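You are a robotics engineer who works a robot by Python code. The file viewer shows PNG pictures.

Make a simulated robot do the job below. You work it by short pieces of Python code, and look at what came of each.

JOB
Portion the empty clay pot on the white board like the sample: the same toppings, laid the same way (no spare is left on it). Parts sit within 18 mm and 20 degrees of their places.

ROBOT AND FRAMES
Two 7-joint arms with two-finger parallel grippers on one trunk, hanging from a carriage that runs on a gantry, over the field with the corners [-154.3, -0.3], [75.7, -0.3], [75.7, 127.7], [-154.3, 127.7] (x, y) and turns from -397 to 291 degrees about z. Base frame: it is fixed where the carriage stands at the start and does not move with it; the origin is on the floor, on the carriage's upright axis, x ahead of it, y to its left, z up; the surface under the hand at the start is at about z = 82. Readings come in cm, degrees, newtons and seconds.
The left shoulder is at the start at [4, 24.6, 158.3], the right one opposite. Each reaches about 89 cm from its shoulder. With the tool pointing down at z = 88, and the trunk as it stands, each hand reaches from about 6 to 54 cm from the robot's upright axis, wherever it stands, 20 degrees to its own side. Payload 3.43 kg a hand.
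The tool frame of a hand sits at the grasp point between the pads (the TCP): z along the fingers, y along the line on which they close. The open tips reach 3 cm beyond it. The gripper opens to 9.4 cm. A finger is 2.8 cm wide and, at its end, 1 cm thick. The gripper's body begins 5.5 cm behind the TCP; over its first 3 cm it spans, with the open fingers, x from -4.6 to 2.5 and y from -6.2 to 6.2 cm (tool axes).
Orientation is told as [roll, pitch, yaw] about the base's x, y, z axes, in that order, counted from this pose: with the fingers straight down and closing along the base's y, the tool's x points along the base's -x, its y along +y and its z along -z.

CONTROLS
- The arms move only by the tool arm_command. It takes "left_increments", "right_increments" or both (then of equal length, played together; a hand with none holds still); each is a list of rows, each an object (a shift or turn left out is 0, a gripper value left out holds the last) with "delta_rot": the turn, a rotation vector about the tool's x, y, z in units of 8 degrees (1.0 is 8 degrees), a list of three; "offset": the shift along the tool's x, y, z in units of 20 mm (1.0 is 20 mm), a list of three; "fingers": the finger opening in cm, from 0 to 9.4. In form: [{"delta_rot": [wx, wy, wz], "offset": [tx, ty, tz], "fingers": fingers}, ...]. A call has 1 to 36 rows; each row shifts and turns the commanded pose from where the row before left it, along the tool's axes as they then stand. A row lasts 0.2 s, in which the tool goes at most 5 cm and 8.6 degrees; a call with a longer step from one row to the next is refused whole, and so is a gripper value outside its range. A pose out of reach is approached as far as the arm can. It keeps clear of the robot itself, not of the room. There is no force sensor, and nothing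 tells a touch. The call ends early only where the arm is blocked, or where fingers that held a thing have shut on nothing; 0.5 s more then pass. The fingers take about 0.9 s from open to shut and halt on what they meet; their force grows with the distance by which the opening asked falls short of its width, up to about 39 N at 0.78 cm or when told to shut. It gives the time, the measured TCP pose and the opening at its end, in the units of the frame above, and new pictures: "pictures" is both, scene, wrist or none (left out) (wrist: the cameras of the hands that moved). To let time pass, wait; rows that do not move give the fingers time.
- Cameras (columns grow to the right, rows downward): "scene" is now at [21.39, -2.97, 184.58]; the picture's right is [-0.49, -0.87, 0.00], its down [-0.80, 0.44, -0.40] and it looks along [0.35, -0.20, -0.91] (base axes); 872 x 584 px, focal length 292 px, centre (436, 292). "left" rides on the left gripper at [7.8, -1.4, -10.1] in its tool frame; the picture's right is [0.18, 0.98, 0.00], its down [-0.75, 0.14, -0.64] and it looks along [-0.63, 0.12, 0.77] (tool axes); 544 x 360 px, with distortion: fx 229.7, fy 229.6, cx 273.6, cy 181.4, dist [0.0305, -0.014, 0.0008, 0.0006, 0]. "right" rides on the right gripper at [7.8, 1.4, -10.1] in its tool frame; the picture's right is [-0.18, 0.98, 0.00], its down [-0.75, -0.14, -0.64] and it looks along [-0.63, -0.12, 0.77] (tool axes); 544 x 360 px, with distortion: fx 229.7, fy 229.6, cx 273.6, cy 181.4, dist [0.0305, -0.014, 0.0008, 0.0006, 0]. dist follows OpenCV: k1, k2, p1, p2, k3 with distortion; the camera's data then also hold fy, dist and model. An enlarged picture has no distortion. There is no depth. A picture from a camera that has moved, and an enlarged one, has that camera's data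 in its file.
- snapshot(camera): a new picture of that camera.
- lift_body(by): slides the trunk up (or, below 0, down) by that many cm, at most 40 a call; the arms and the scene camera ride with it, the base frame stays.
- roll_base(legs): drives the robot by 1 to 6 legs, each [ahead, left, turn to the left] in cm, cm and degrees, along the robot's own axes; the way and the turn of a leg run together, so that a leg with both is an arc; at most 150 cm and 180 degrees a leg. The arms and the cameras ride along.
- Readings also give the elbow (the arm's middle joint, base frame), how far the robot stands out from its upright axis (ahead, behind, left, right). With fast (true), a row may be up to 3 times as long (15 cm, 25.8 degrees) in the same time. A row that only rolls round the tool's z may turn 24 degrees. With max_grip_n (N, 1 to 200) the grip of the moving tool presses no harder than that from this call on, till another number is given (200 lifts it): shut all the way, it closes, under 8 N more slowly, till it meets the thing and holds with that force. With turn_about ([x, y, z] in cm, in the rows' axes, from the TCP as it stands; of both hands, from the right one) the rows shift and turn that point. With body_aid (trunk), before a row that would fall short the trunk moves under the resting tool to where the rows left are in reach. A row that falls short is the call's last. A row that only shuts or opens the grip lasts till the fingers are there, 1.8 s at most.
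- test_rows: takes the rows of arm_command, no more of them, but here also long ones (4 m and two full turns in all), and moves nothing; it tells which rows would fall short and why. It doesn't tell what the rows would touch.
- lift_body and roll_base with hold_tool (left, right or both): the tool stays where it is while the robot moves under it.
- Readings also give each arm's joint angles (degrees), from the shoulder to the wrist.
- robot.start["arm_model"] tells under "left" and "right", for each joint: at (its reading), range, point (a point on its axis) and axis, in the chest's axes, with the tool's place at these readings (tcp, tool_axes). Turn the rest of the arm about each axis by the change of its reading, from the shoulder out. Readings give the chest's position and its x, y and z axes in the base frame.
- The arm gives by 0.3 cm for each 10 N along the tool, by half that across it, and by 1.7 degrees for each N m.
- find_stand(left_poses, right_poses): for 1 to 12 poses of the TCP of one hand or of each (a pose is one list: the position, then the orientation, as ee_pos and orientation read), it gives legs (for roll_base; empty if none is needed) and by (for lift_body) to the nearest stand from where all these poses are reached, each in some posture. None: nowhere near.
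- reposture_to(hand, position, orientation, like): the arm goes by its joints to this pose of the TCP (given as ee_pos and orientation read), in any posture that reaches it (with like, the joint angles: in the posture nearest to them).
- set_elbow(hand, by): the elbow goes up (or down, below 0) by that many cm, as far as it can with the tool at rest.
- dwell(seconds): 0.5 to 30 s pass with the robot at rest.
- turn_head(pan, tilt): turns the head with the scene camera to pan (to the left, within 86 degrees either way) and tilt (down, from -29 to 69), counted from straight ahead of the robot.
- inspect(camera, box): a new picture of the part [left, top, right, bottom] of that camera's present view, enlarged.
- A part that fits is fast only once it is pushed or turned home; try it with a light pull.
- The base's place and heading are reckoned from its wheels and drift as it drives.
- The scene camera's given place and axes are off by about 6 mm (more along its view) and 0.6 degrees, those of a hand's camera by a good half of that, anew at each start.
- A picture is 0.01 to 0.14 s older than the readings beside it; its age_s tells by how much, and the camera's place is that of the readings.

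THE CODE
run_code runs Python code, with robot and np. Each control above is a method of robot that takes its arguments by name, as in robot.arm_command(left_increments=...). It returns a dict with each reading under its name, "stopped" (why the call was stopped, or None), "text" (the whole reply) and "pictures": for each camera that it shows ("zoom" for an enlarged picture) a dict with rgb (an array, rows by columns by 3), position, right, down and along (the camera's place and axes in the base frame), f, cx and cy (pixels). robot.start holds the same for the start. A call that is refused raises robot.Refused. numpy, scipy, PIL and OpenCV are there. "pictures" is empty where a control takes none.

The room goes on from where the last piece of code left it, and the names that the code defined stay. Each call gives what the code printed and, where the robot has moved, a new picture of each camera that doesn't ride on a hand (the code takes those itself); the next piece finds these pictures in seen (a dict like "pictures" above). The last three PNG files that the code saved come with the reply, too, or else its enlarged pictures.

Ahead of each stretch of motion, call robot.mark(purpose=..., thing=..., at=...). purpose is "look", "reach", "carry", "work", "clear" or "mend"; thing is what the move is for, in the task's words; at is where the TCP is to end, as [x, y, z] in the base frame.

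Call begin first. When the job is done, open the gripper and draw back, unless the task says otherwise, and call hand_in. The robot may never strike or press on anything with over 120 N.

Request:
begin()

```text
The code runs in /workdir/runs/start0.
t: 0.0
left_ee_pos: [39.12, 53.55, 118.85]
left_orientation: [-0.1, 0.0, 0.0]
left_finger_gap: 9.41
left_joint angles: [10.1, 10.0, 36.5, 99.7, 4.8, -113.8, -42.0]
left_elbow: [12.24, 32.28, 126.3]
right_ee_pos: [46.22, 1.87, 115.48]
right_orientation: [0.0, 0.0, 0.0]
right_finger_gap: 9.41
right_joint angles: [17.7, -9.2, -33.5, 86.3, 8.5, -106.2, 26.4]
right_elbow: [16.67, -17.5, 127.72]
trunk travel left (down, up): [-73.6, 4.5]
robot x, y, heading: [-0.21, 0.29, 0.2]
stands out: [51.5, 9.4, 59.7, 31.2]
chest position: [0.06, 0.13, 158.47]
chest axes: [[1.0, 0.0, 0.0], [0.0, 1.0, 0.0], [0.0, 0.0, 1.0]]
head pan, tilt: [-29.1, 66.1]
at 0 s; pictures: scene
```

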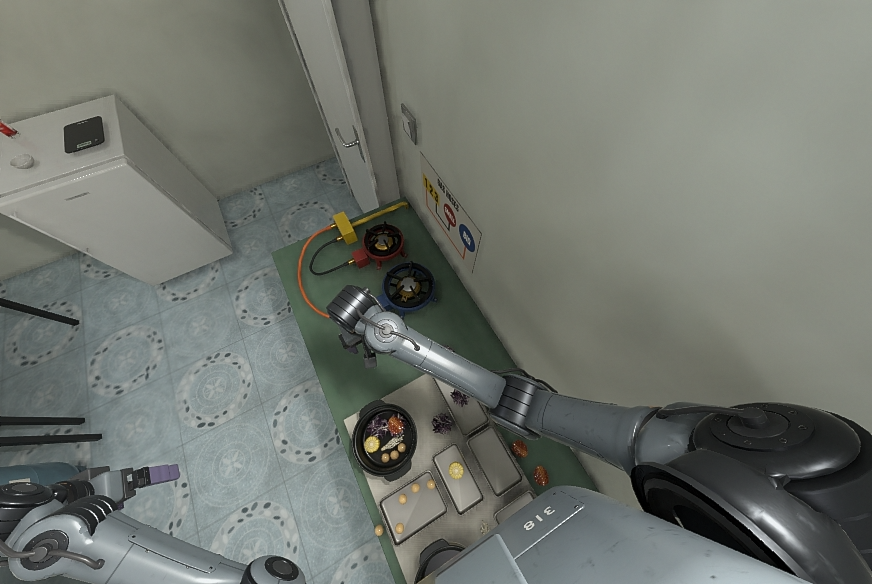

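```python
from PIL import Image
import json
print({k:v for k,v in robot.start.items() if k not in ('pictures',)})
def save(p,name,scale=1):
    im=Image.fromarray(p['rgb'])
    if scale!=1: im=im.resize((int(im.width*scale),int(im.height*scale)),Image.LANCZOS)
    im.save(name)
r=robot.inspect(camera='scene',box=[320,350,600,584]); save(r['pictures']['zoom'],'a.png')
print({k:v for k,v in r['pictures']['zoom'].items() if k!='rgb'})
r=robot.snapshot(camera='right'); save(r['pictures']['right'],'b.png',2)
print({k:v for k,v in r['pictures']['right'].items() if k!='rgb'})
r=robot.snapshot(camera='left'); save(r['pictures']['left'],'c.png',2)
```

```text
{'stopped': None, 'text': 't: 0.0\nleft_ee_pos: [39.12, 53.55, 118.85]\nleft_orientation: [-0.1, 0.0, 0.0]\nleft_finger_gap: 9.41\nleft_joint angles: [10.1, 10.0, 36.5, 99.7, 4.8, -113.8, -42.0]\nleft_elbow: [12.24, 32.28, 126.3]\nright_ee_pos: [46.22, 1.87, 115.48]\nright_orientation: [0.0, 0.0, 0.0]\nright_finger_gap: 9.41\nright_joint angles: [17.7, -9.2, -33.5, 86.3, 8.5, -106.2, 26.4]\nright_elbow: [16.67, -17.5, 127.72]\ntrunk travel left (down, up): [-73.6, 4.5]\nrobot x, y, heading: [-0.21, 0.29, 0.2]\nstands out: [51.5, 9.4, 59.7, 31.2]\nchest position: [0.06, 0.13, 158.47]\nchest axes: [[1.0, 0.0, 0.0], [0.0, 1.0, 0.0], [0.0, 0.0, 1.0]]\nhead pan, tilt: [-29.1, 66.1]', 't': 0.0, 'left_ee_pos': [39.12, 53.55, 118.85], 'left_orientation': [-0.1, 0.0, 0.0], 'left_finger_gap': 9.41, 'left_joint angles': [10.1, 10.0, 36.5, 99.7, 4.8, -113.8, -42.0], 'left_elbow': [12.24, 32.28, 126.3], 'right_ee_pos': [46.22, 1.87, 115.48], 'right_orientation': [0.0, 0.0, 0.0], 'right_finger_gap': 9.41, 'right_joint angles': [17.7, -9.2, -33.5, 86.3, 8.5, -106.2, 26.4], 'right_elbow': [16.67, -17.5, 127.72], 'trunk travel left (down, up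)': [-73.6, 4.5], 'robot x, y, heading': [-0.21, 0.29, 0.2], 'stands out': [51.5, 9.4, 59.7, 31.2], 'chest position': [0.06, 0.13, 158.47], 'chest axes': [[1.0, 0.0, 0.0], [0.0, 1.0, 0.0], [0.0, 0.0, 1.0]], 'head pan, tilt': [-29.1, 66.1], 'arm_model': {'left': {'at': [10.06, 10.02, 36.52, 99.7, 4.81, -113.81, -42.05], 'range': [[-66.0, 170.0], [-23.0, 147.0], [-147.0, 147.0], [2.0, 144.0], [-84.0, 84.0], [-115.0, 115.0], [-172.0, 172.0]], 'point': [[4.0, 17.32, 0.0], [4.0, 24.62, 0.0], [5.75, 26.39, -9.85], [12.24, 32.35, -32.09], [33.93, 48.71, -23.57], [39.24, 53.5, -20.41], [39.24, 53.5, -25.91]], 'axis': [[0.0, -1.0, 0.0], [0.9846, 0.0, 0.1746], [-0.1719, -0.1741, 0.9696], [0.6104, -0.7914, -0.0339], [-0.2997, -0.2703, 0.9149], [0.6697, -0.7426, 0.0], [0.0, 0.0, 1.0]], 'slides': [False, False, False, False, False, False, False], 'tcp': [39.24, 53.5, -39.41], 'tool_axes': [[-1.0, 0.0, 0.0], [0.0, 1.0, 0.0], [0.0, 0.0, -1.0]]}, 'right': {'at': [17.66, -9.16, -33.52, 86.31, 8.48, -106.17, 26.38], 'range': [[-66.0, 170.0], [-23.0, 147.0], [-147.0, 147.0], [2.0, 144.0], [-84.0, 84.0], [-115.0, 115.0], [-172.0, 172.0]], 'point': [[4.0, -17.32, 0.0], [4.0, -24.62, 0.0], [7.04, -23.0, -9.56], [16.55, -17.52, -30.82], [39.56, -1.45, -26.02], [46.29, 1.89, -23.85], [46.29, 1.89, -29.35]], 'axis': [[0.0, -1.0, 0.0], [-0.9529, 0.0, -0.3034], [0.2996, 0.1592, -0.9407], [0.5664, -0.8231, 0.0411], [0.2495, 0.1237, -0.9604], [0.4444, -0.8958, 0.0], [0.0001, 0.0, -1.0]], 'slides': [False, False, False, False, False, False, False], 'tcp': [46.29, 1.89, -42.85], 'tool_axes': [[-1.0, -0.0001, -0.0001], [-0.0001, 1.0, 0.0], [0.0001, 0.0, -1.0]]}}}
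{'position': array([ 21.39,  -2.97, 184.58]), 'right': array([-0.4862, -0.8738,  0.    ]), 'down': array([-0.799 ,  0.4446, -0.4049]), 'along': array([ 0.3538, -0.1969, -0.9144]), 'f': 729.3, 'cx': 376.1, 'cy': -144.8, 'age_s': 0.029}
{'position': array([ 38.59,   3.57, 125.56]), 'right': array([ 1.843e-01,  9.828e-01, -5.000e-04]), 'down': array([ 0.7526, -0.1408,  0.6434]), 'along': array([ 0.6323, -0.1189, -0.7656]), 'f': 229.7, 'cx': 273.6, 'cy': 181.4, 'fy': 229.6, 'dist': array([ 0.0305, -0.014 ,  0.0008,  0.0006,  0.    ]), 'model': 'radial', 'age_s': 0.045}
at 0 s; pictures: a.png, b.png, c.png
```

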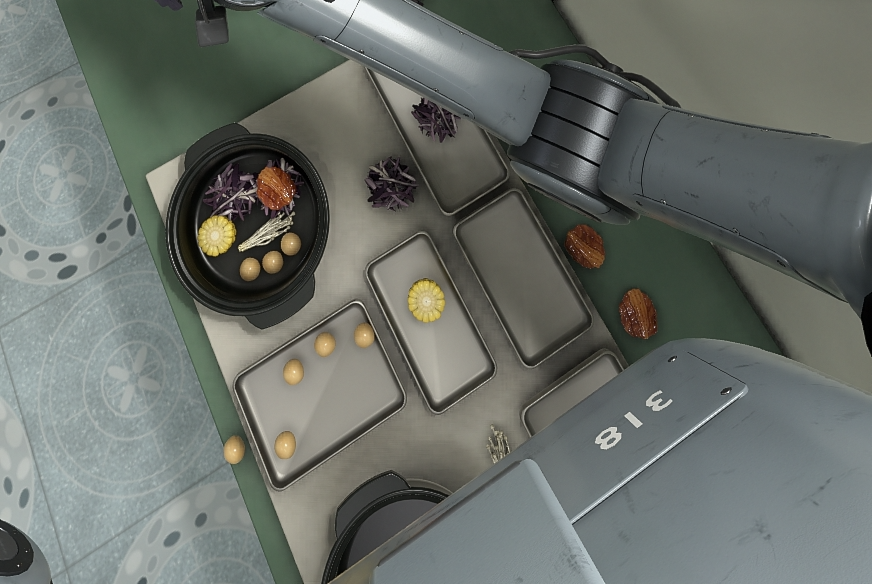

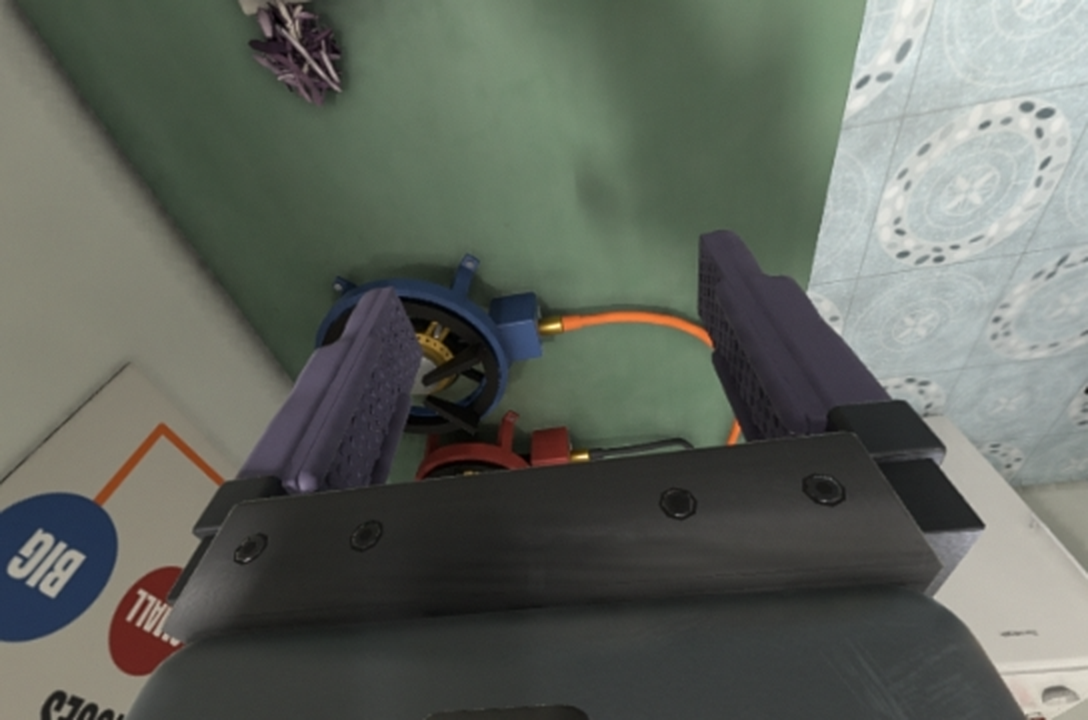

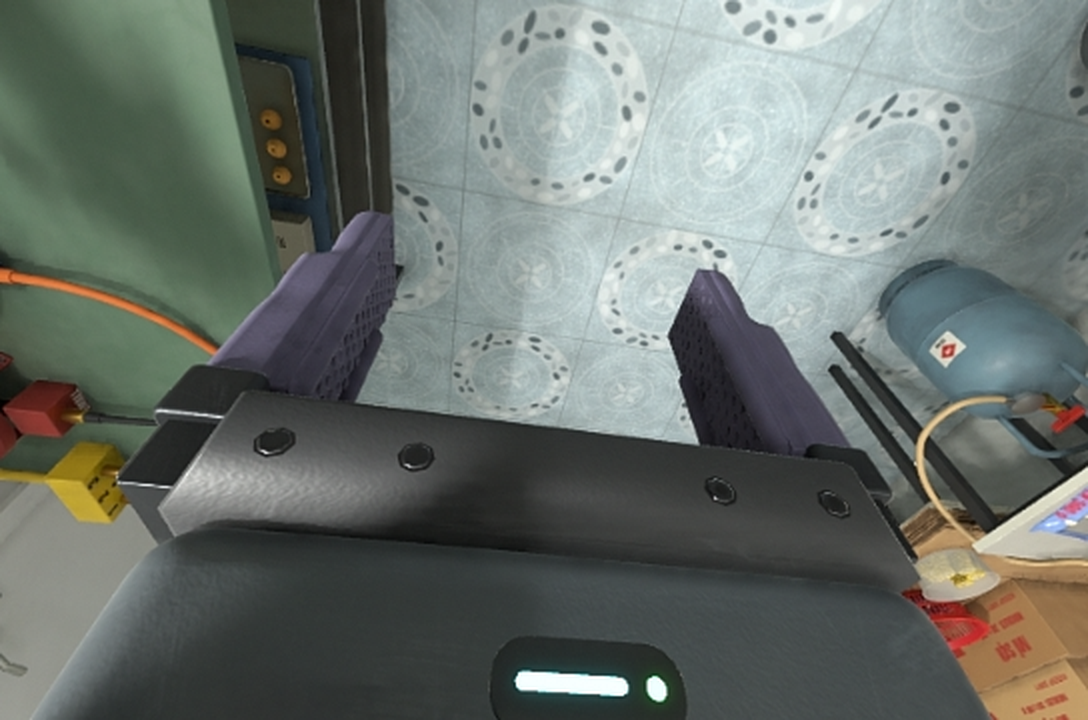

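```python
import cv2
def ray(p,u,v):
    if 'dist' in p and p.get('dist') is not None:
        K=np.array([[p['f'],0,p['cx']],[0,p.get('fy',p['f']),p['cy']],[0,0,1]])
        x,y=cv2.undistortPoints(np.array([[[u,v]]],float),K,np.array(p['dist'],float))[0,0]
    else:
        x=(u-p['cx'])/p['f']; y=(v-p['cy'])/p['f']
    d=np.array(p['along'])+x*np.array(p['right'])+y*np.array(p['down'])
    return np.array(p['position']),d/np.linalg.norm(d)
def onz(p,u,v,z):
    o,d=ray(p,u,v); return o+d*(z-o[2])/d[2]
def proj(p,P):
    q=np.array(P,float)-p['position']; z=q@p['along']; x=q@p['right']/z; y=q@p['down']/z
    if 'dist' in p and p.get('dist') is not None:
        k1,k2,p1,p2,k3=p['dist']; r2=x*x+y*y; s=1+k1*r2+k2*r2**2+k3*r2**3
        x,y=x*s+2*p1*x*y+p2*(r2+2*x*x), y*s+p1*(r2+2*y*y)+2*p2*x*y
    return np.array([p['cx']+p['f']*x,p['cy']+p.get('fy',p['f'])*y]).T
def tri(rs):
    A=np.zeros((3,3));b=np.zeros(3)
    for o,d in rs:
        M=np.eye(3)-np.outer(d,d);A+=M;b+=M@o
    P=np.linalg.solve(A,b)
    return P,[float(np.linalg.norm(np.cross(P-o,d))) for o,d in rs]
np.set_printoptions(precision=2,suppress=True)
S0=robot.start['pictures']['scene']
Z0=robot.inspect(camera='scene',box=[320,350,600,584])['pictures']['zoom']
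for n,(u,v) in dict(pot=(247,225),egg=(234,449),corn=(426,300),meat=(585,247),meat2=(638,313),enoki=(498,445),pot2=(410,570),corner=(147,175),c2=(355,62),wall=(780,345),edge=(275,584)).items():
    print(n,onz(Z0,u,v,83))
Z0s=robot.inspect(camera='scene',box=[335,390,435,490])['pictures']['zoom']; save(Z0s,'a.png')
Z0t=robot.inspect(camera='scene',box=[360,460,505,557])['pictures']['zoom']; save(Z0t,'b.png')
Z0u=robot.inspect(camera='scene',box=[415,385,570,490])['pictures']['zoom']; save(Z0u,'c.png')
```

```text
pot [24.54 13.65 83.  ]
egg [ 4.9  24.41 83.  ]
corn [ 6.8 -1.7 83. ]
meat [  2.12 -21.67  83.  ]
meat2 [ -6.63 -23.1   83.  ]
enoki [-9.17 -1.61 83.  ]
pot2 [-13.62  12.39  83.  ]
corner [35.92 22.38 83.  ]
c2 [35.34 -7.47 83.  ]
wall [-17.32 -35.7   83.  ]
edge [-7.66 25.41 83.  ]
at 0 s; pictures: a.png, b.png, c.png
```

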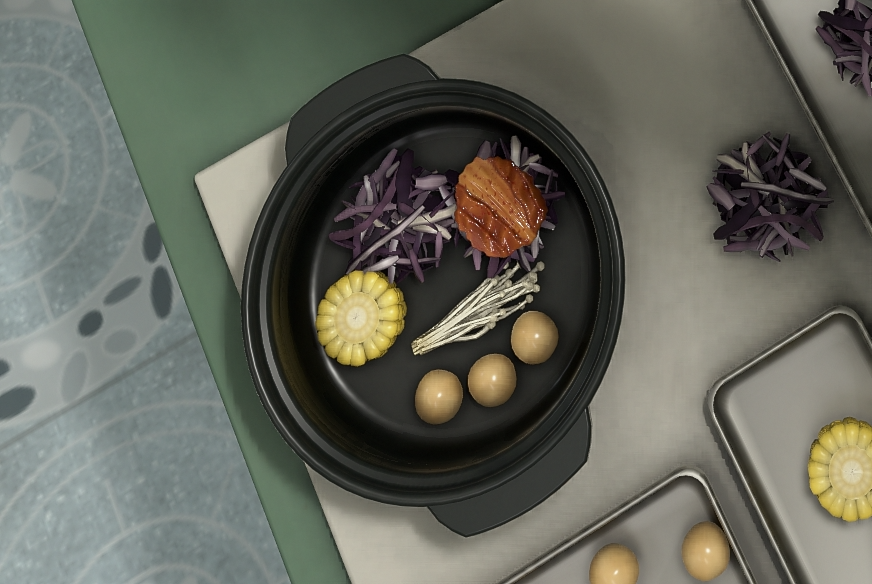

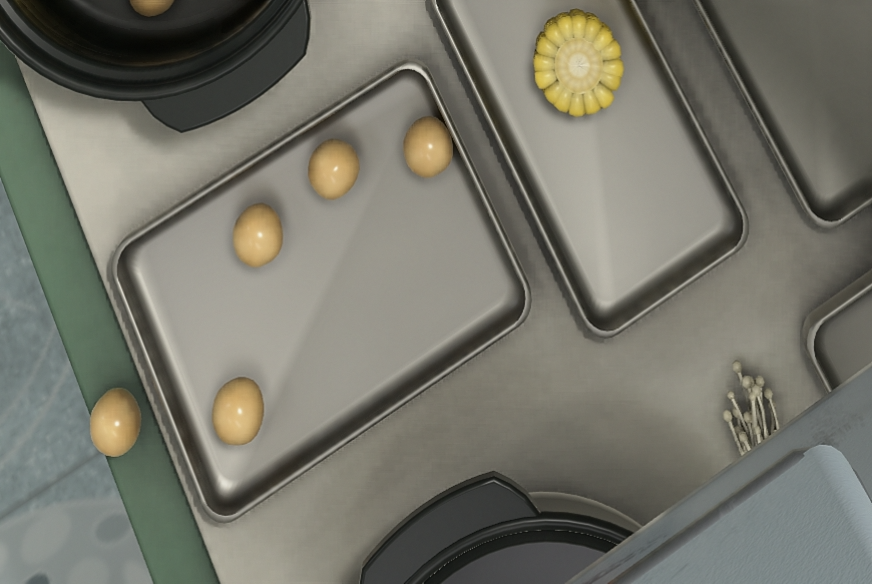

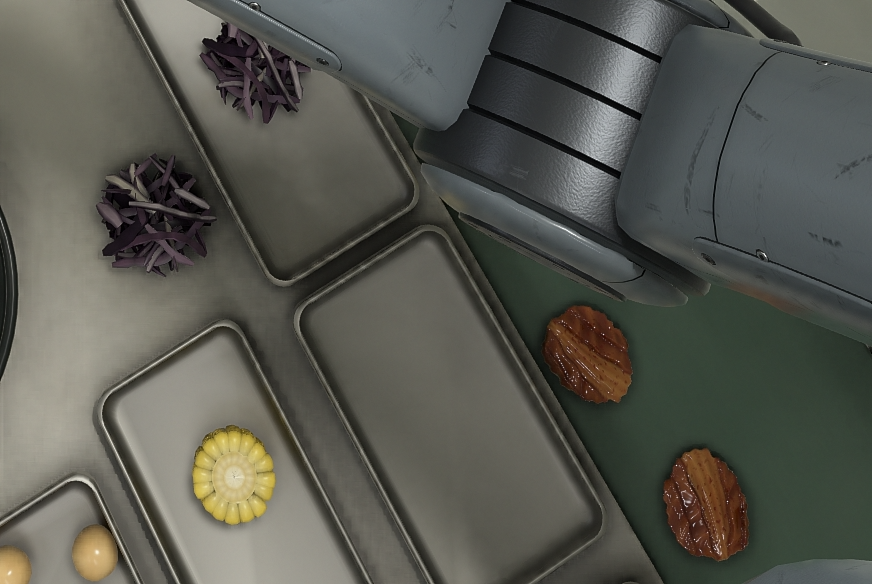

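```python
robot.mark(purpose='reach',thing='stand facing the empty clay pot and toppings',at=[31,-4,119])
r=robot.roll_base(legs=[[0,26,0],[-24.3,-10.2,-90]])
print(r['text'])
r=robot.turn_head(pan=10,tilt=69)
print(r['text'])
```

```text
t: 7.0
left_ee_pos: [30.97, -4.29, 118.95]
left_orientation: [-0.1, 0.0, -90.6]
left_finger_gap: 9.41
left_joint angles: [10.0, 10.0, 36.5, 99.7, 4.8, -113.7, -42.0]
left_elbow: [10.02, 23.21, 126.55]
right_ee_pos: [-20.57, -10.95, 115.44]
right_orientation: [0.0, 0.0, -90.5]
right_finger_gap: 9.41
right_joint angles: [21.2, -6.8, -41.8, 84.4, 32.4, -107.2, 10.1]
right_elbow: [-41.07, 17.48, 127.94]
trunk travel left (down, up): [-73.7, 4.4]
robot x, y, heading: [-22.18, 35.47, -90.7]
stands out: [50.9, 9.4, 59.7, 31.0]
chest position: [-22.15, 35.34, 158.41]
chest axes: [[-0.0088, -1.0, -0.0001], [1.0, -0.0088, 0.0001], [-0.0001, -0.0001, 1.0]]
head pan, tilt: [-29.1, 66.1]
cut short: leg 2
t: 8.4
left_ee_pos: [30.94, -4.31, 118.94]
left_orientation: [-0.1, 0.0, -90.6]
left_finger_gap: 9.41
left_joint angles: [10.0, 10.0, 36.5, 99.7, 4.8, -113.7, -42.1]
left_elbow: [10.02, 23.21, 126.55]
right_ee_pos: [-20.6, -10.95, 115.44]
right_orientation: [0.0, 0.0, -90.5]
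right_finger_gap: 9.41
right_joint angles: [21.2, -6.8, -41.8, 84.4, 32.4, -107.2, 10.1]
right_elbow: [-41.07, 17.48, 127.94]
trunk travel left (down, up): [-73.7, 4.4]
robot x, y, heading: [-22.19, 35.48, -90.7]
stands out: [50.9, 9.4, 59.7, 31.0]
chest position: [-22.16, 35.34, 158.41]
chest axes: [[-0.0091, -1.0, 0.0], [1.0, -0.0091, 0.0], [0.0, 0.0, 1.0]]
head pan, tilt: [10.0, 68.7]
at 8 s; pictures: scene
```

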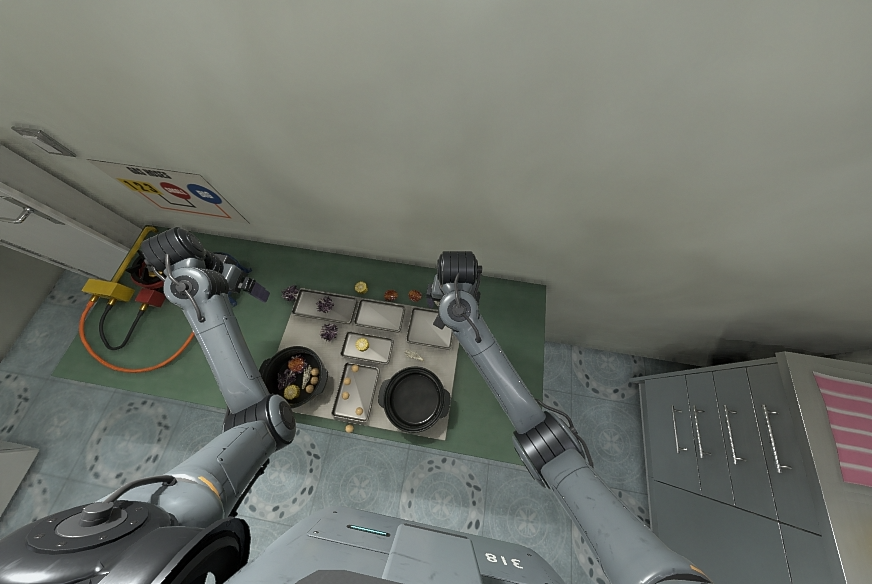

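```python
S1=seen['scene']
print({k:v for k,v in S1.items() if k!='rgb'})
def zoom(cam,box): return robot.inspect(camera=cam,box=[int(b) for b in box])['pictures']['zoom']
Z1=zoom('scene',[240,270,500,444]); save(Z1,'a.png',1.5)
Z1s=zoom('scene',[240,335,360,415]); save(Z1s,'b.png')
Z1p=zoom('scene',[355,360,475,440]); save(Z1p,'c.png')
```

```text
{'position': array([-21.34,  13.67, 184.34]), 'right': array([-0.99, -0.16,  0.  ]), 'down': array([-0.15,  0.92, -0.36]), 'along': array([ 0.06, -0.36, -0.93]), 'f': 292.2, 'cx': 436.0, 'cy': 292.0, 'age_s': 0.031}
at 8 s; pictures: a.png, b.png, c.png
```

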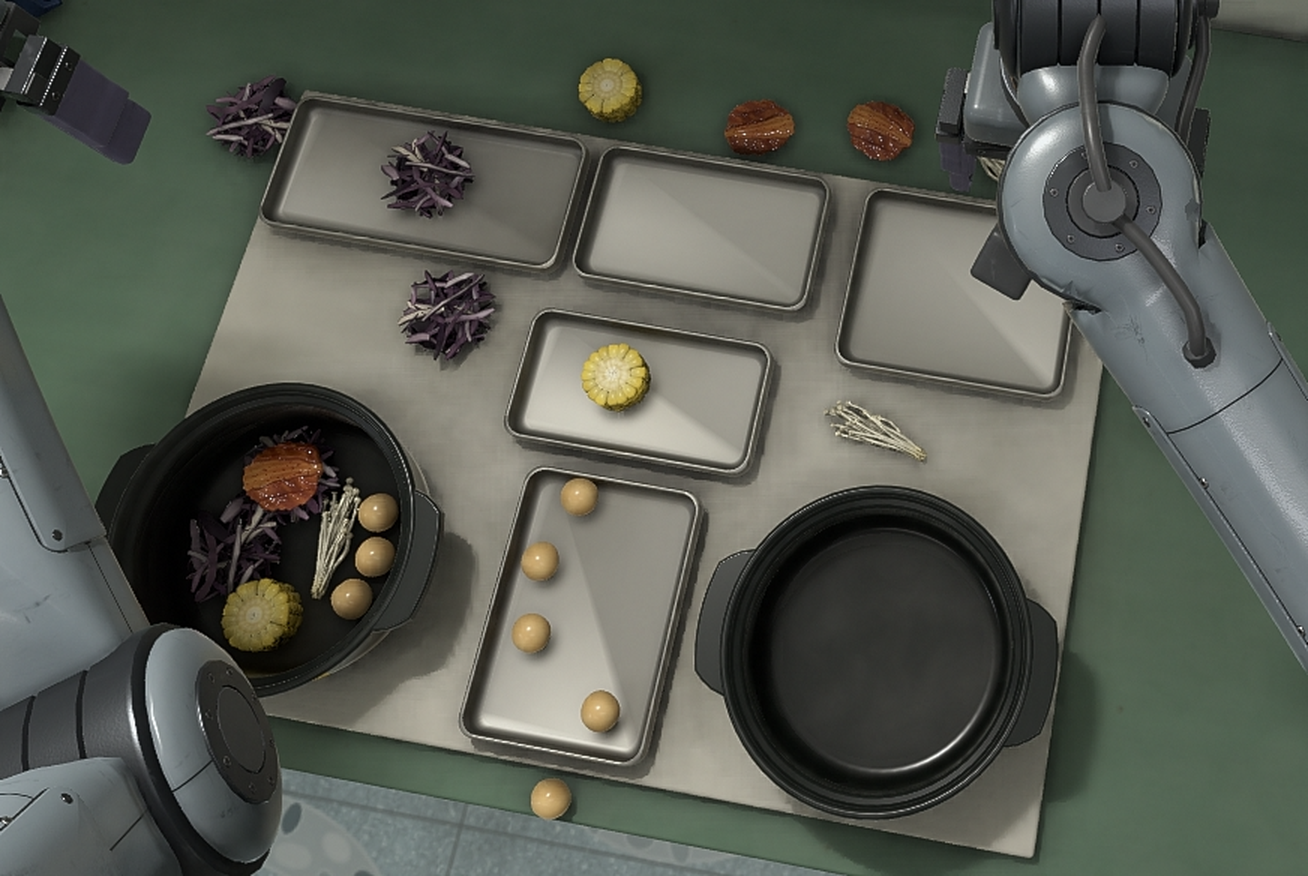

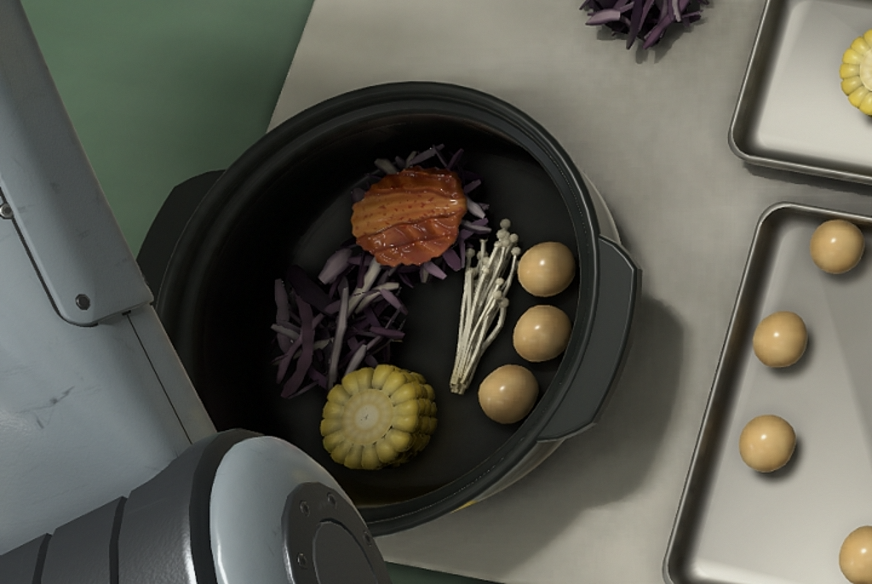

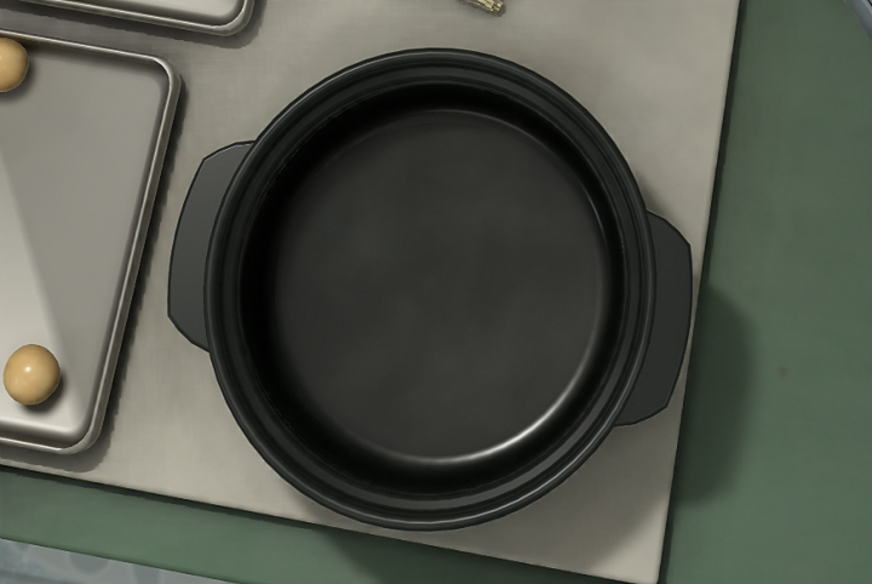

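```python
pairs=dict(corn=((358,317),(364,417)),e1=((534,337),(546,268)),e2=((491,380),(542,333)),e3=((438,396),(508,394)),root=((416,348),(457,390)),h1=((466,536),(592,424)),h2=((586,463),(640,268)),kim=((500,207),(409,216)),te1=((706,550),(837,246)),cap=((540,266),(505,224)))
for n,(a,b) in pairs.items():
    print(n,*tri([ray(Z0s,*a),ray(Z1s,*b)]))
pairs=dict(corn=((580,66),(615,375)),e1=((428,146),(579,496)),e2=((333,168),(540,561)),e3=((258,234),(531,633)),e4=((238,411),(600,711)),e5=((115,422),(551,799)))
for n,(a,b) in pairs.items():
    print(n,*tri([ray(Z0t,*a),ray(Z1,b[0]/1.5,b[1]/1.5)]))
pairs=dict(k1=((588,354),(759,126)),k2=((705,503),(881,130)),cab1=((155,214),(448,314)))
for n,(a,b) in pairs.items():
    print(n,*tri([ray(Z0u,*a),ray(Z1,b[0]/1.5,b[1]/1.5)]))
print('handle',*tri([ray(Z0t,494,472),ray(Z1p,204,159)]))
Z1c=zoom('scene',[275,278,380,348]); save(Z1c,'a.png')
Z1k=zoom('scene',[350,270,455,340]); save(Z1k,'b.png')
Z1e=zoom('scene',[335,328,440,398]); save(Z1e,'c.png')
```

```text
corn [25.38 17.23 85.39] [0.1878367537173746, 0.18783675371736872]
e1 [20.09  9.8  83.94] [0.10632524416585395, 0.10632524416586223]
e2 [19.4  12.6  83.91] [0.08338303205342866, 0.08338303205342856]
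e3 [20.09 15.35 83.86] [0.12043774196696959, 0.12043774196696924]
root [22.65 15.55 83.28] [0.1457159915445565, 0.14571599154454584]
h1 [14.2  15.83 88.61] [0.13992920649191723, 0.13992920649191695]
h2 [14.07  9.35 88.76] [0.058060258886433645, 0.058060258886435206]
kim [26.48  8.59 85.1 ] [0.18162978370647337, 0.18162978370647345]
te1 [ 7.38  6.57 83.23] [0.13488078143349813, 0.13488078143350027]
cap [22.94  8.15 83.09] [0.12555303415196817, 0.12555303415196822]
corn [ 6.82 -1.61 84.28] [0.14846057795468467, 0.14846057795468337]
e1 [ 7.39  6.56 83.37] [0.11517952004722916, 0.11517952004723565]
e2 [ 8.84 11.03 83.34] [0.11163821764748785, 0.11163821764748669]
e3 [ 8.21 15.44 83.25] [0.13008097615837655, 0.13008097615838027]
e4 [ 2.55 19.26 83.41] [0.11420187174357467, 0.11420187174358173]
e5 [ 4.68 24.87 81.73] [0.11827640087586888, 0.1182764008758745]
k1 [  1.86 -22.02  81.12] [0.08808560474799627, 0.08808560474799167]
k2 [ -7.2  -23.4   80.71] [0.1371734630083956, 0.13717346300840147]
cab1 [20.   -4.16 82.56] [0.19052234851310396, 0.19052234851309766]
handle [-3.82  9.37 88.52] [0.13374157689586966, 0.13374157689586744]
at 8 s; pictures: a.png, b.png, c.png
```

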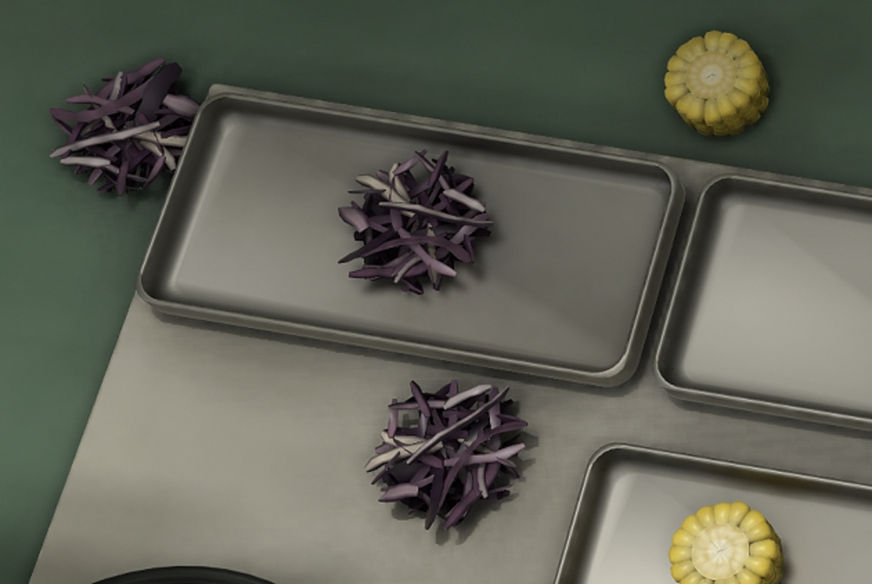

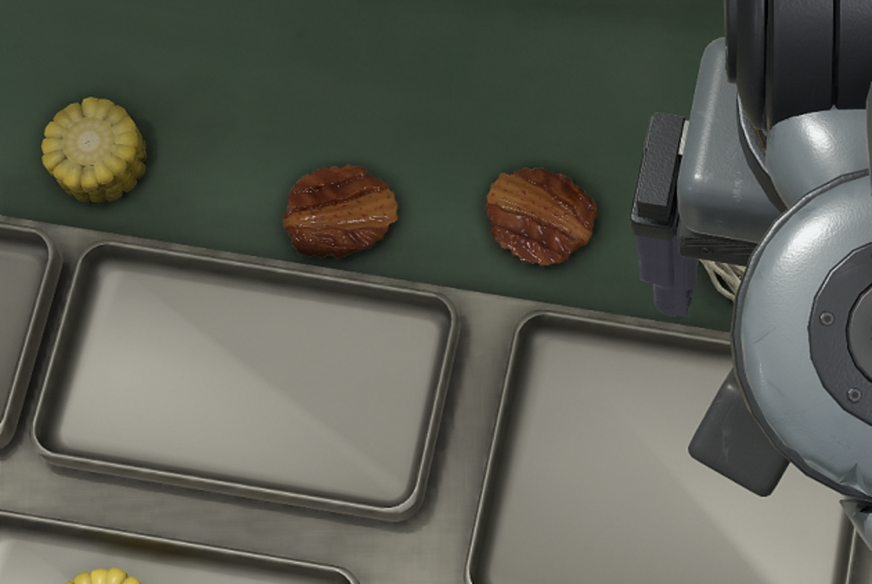

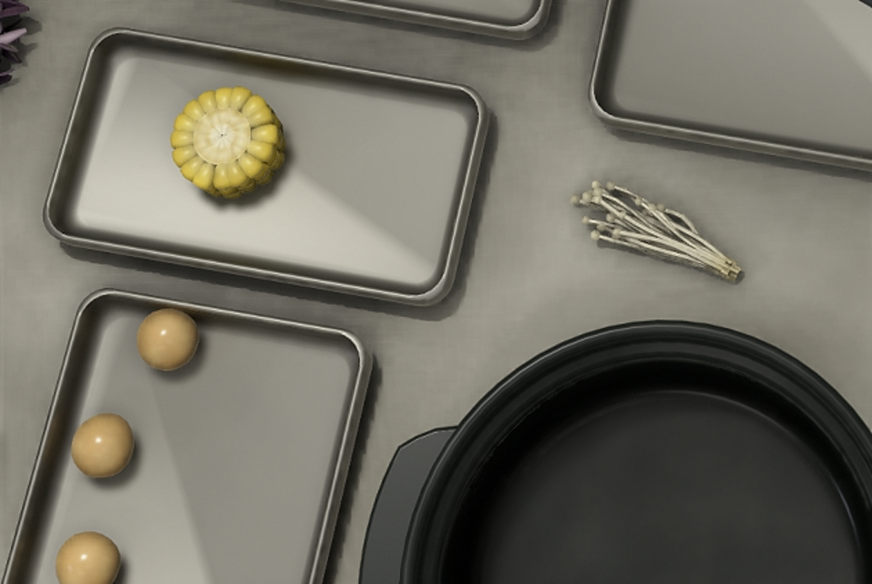

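```python
def snap(c): return robot.snapshot(camera=c)['pictures'][c]
L1=snap('left'); R1=snap('right')
save(L1,'a.png',2); save(R1,'b.png',2)
print({k:v for k,v in L1.items() if k!='rgb'})
```

```text
{'position': array([ 29.5 ,   3.39, 128.88]), 'right': array([0.98, 0.18, 0.  ]), 'down': array([ 0.13, -0.76,  0.64]), 'along': array([ 0.11, -0.63, -0.77]), 'f': 229.7, 'cx': 273.6, 'cy': 181.4, 'fy': 229.6, 'dist': array([ 0.03, -0.01,  0.  ,  0.  ,  0.  ]), 'model': 'radial', 'age_s': 0.026}
at 8 s; pictures: a.png, b.png
```

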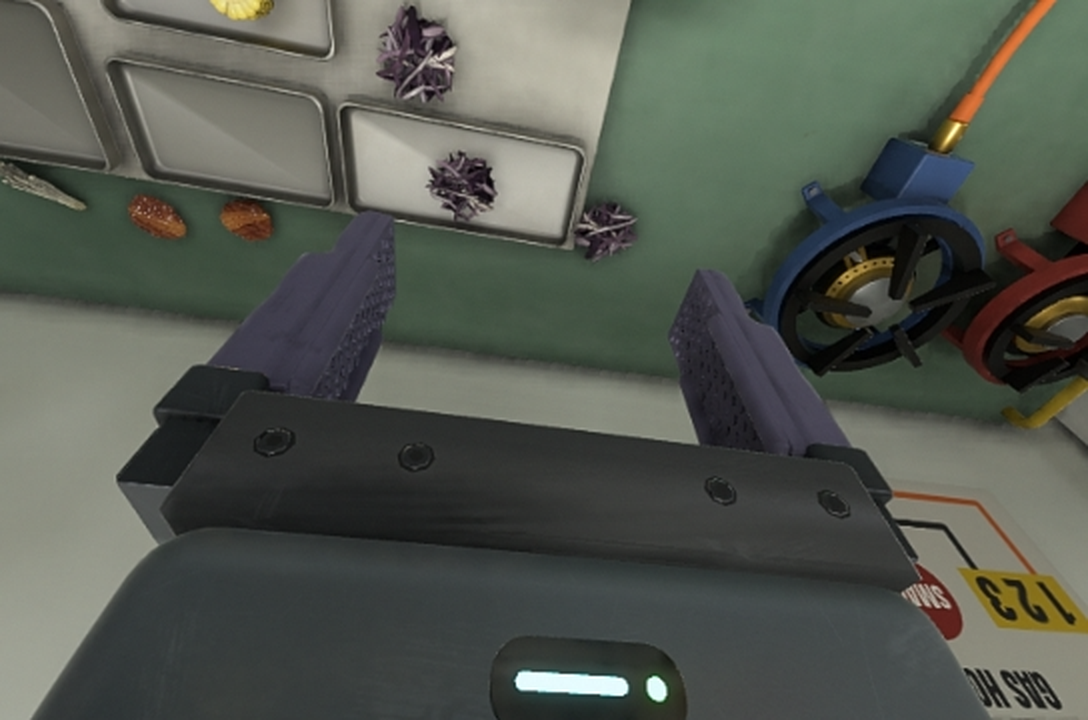

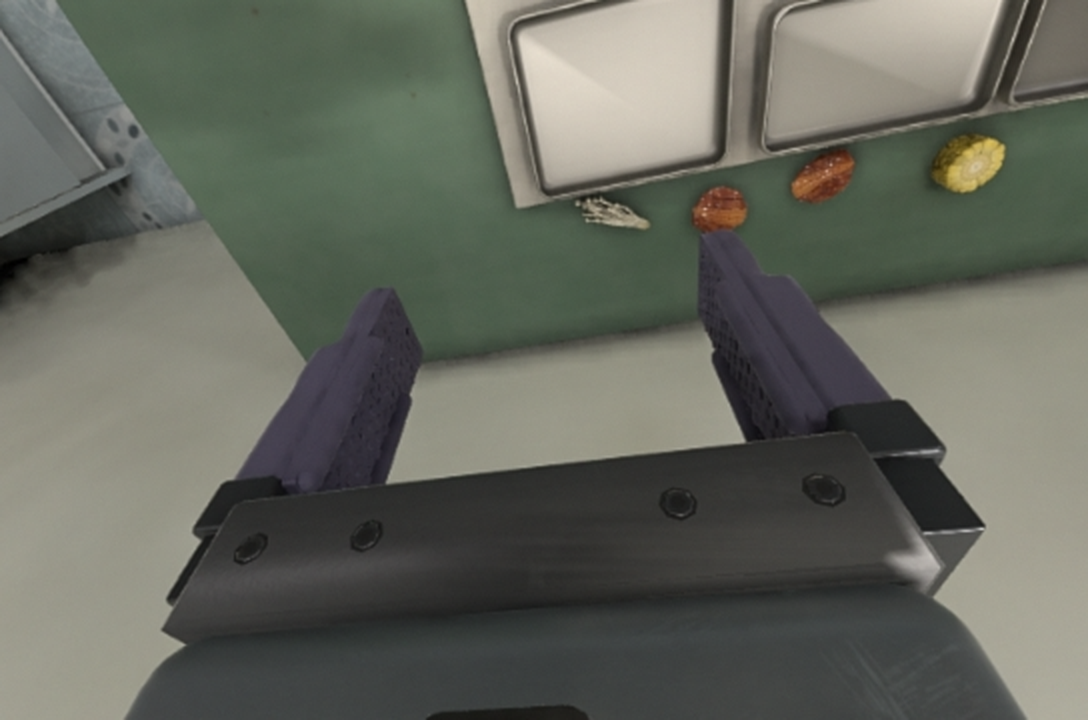

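```python
for n,(a,b) in dict(k1=((246,219),(823,177)),k2=((157,216),(720,210)),root=((84,207),(647,225))).items():
    print(n,*tri([ray(L1,a[0]/2,a[1]/2),ray(R1,b[0]/2,b[1]/2)]))
L1a=zoom('left',[0,0,200,133]); save(L1a,'a.png',2)
L1b=zoom('left',[140,0,340,133]); save(L1b,'b.png',2)
R1a=zoom('right',[280,0,544,175]); save(R1a,'c.png',2)
print(L1a['rgb'].shape)
```

```text
k1 [  2.41 -21.25  82.88] [0.32180720395494894, 0.3218072039549347]
k2 [ -6.42 -22.55  82.83] [0.3172944887521507, 0.3172944887521554]
root [-13.22 -22.71  82.89] [0.2542728647417404, 0.25427286474173694]
(358, 544, 3)
at 8 s; pictures: a.png, b.png, c.png
```

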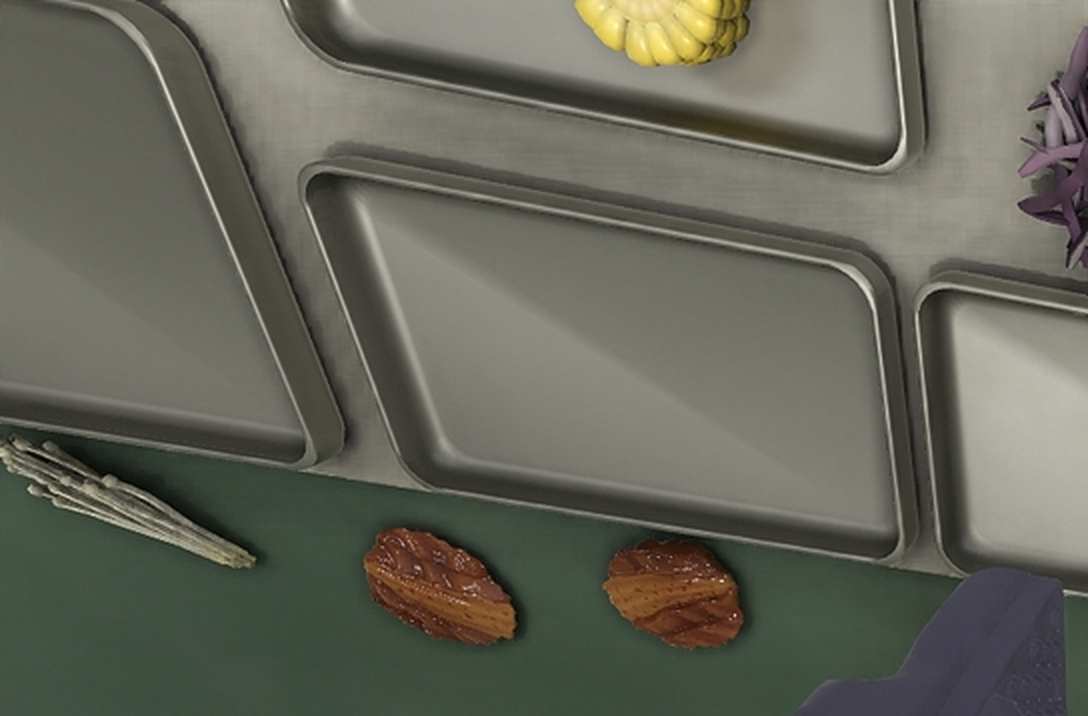

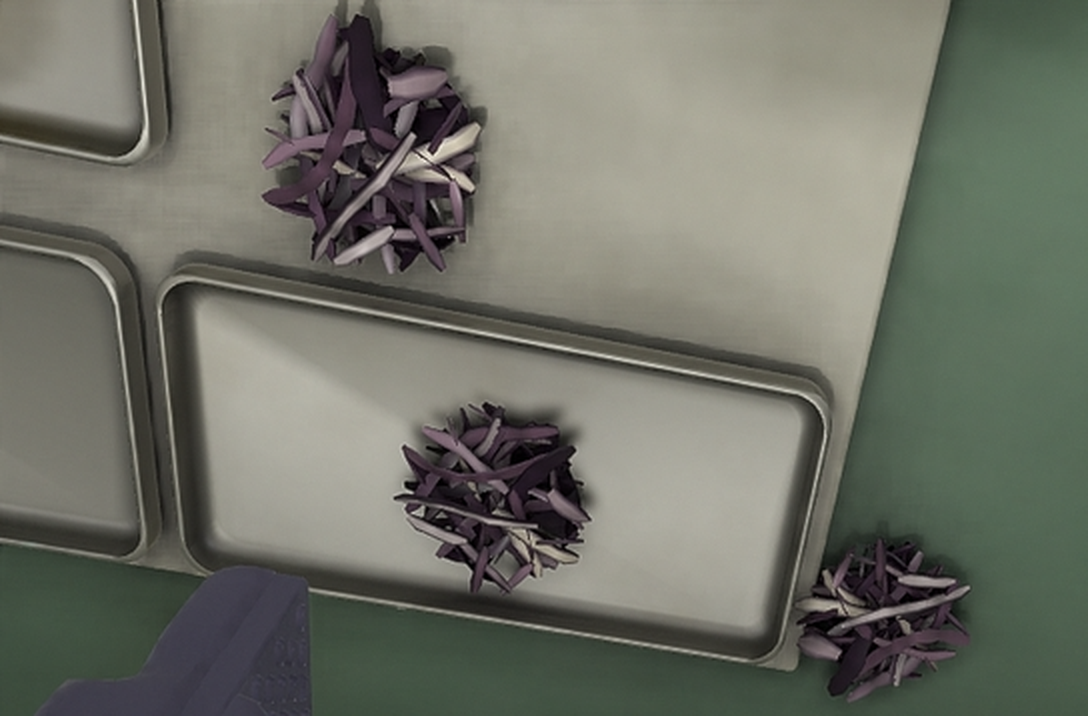

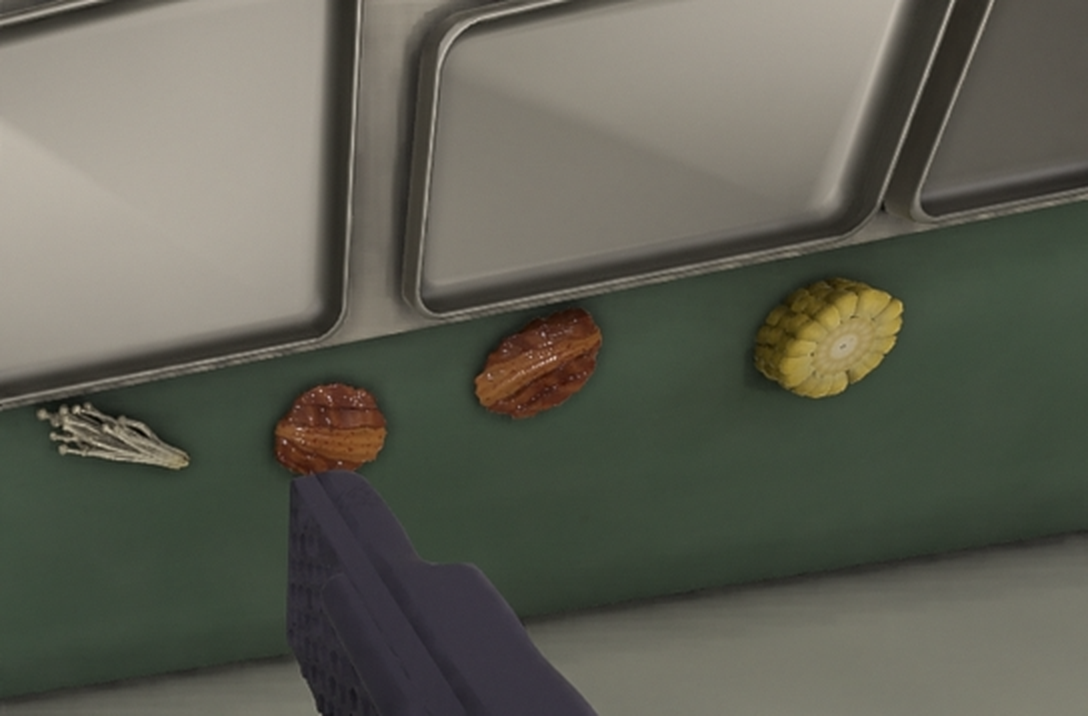

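```python
from PIL import ImageDraw
def ortho(p,c,z,half=13,n=1040,grid=2,gamma=0.75):
    # view as the robot sees it: right = -x, down = +y
    s=np.linspace(-half,half,n)
    X,Y=np.meshgrid(c[0]-s,c[1]+s)
    P=np.stack([X.ravel(),Y.ravel(),np.full(X.size,z)],1)
    uv=proj(p,P).reshape(n,n,2).astype(np.float32)
    im=cv2.remap(p['rgb'],uv[...,0]-0.5,uv[...,1]-0.5,cv2.INTER_CUBIC)
    im=(255*(im/255.)**gamma).astype(np.uint8)
    im=Image.fromarray(im); d=ImageDraw.Draw(im,'RGBA')
    k=n/(2*half)
    if grid:
        for x in np.arange(np.ceil((c[0]-half)/grid)*grid,c[0]+half,grid):
            u=(c[0]-x+half)*k; d.line([u,0,u,n],fill=(0,255,255,60)); d.text((u+2,2),'%g'%x,fill=(255,255,0,255))
        for y in np.arange(np.ceil((c[1]-half)/grid)*grid,c[1]+half,grid):
            v=(y-c[1]+half)*k; d.line([0,v,n,v],fill=(0,255,255,60)); d.text((2,v+2),'%g'%y,fill=(255,255,0,255))
    return im
ortho(Z0s,(25,13),85,half=9).save('a.png')
ortho(Z0s,(25,13),90,half=13).save('b.png')
ortho(Z1p,(-14,13),90,half=13).save('c.png')
```

```text
at 8 s; pictures: a.png, b.png, c.png
```

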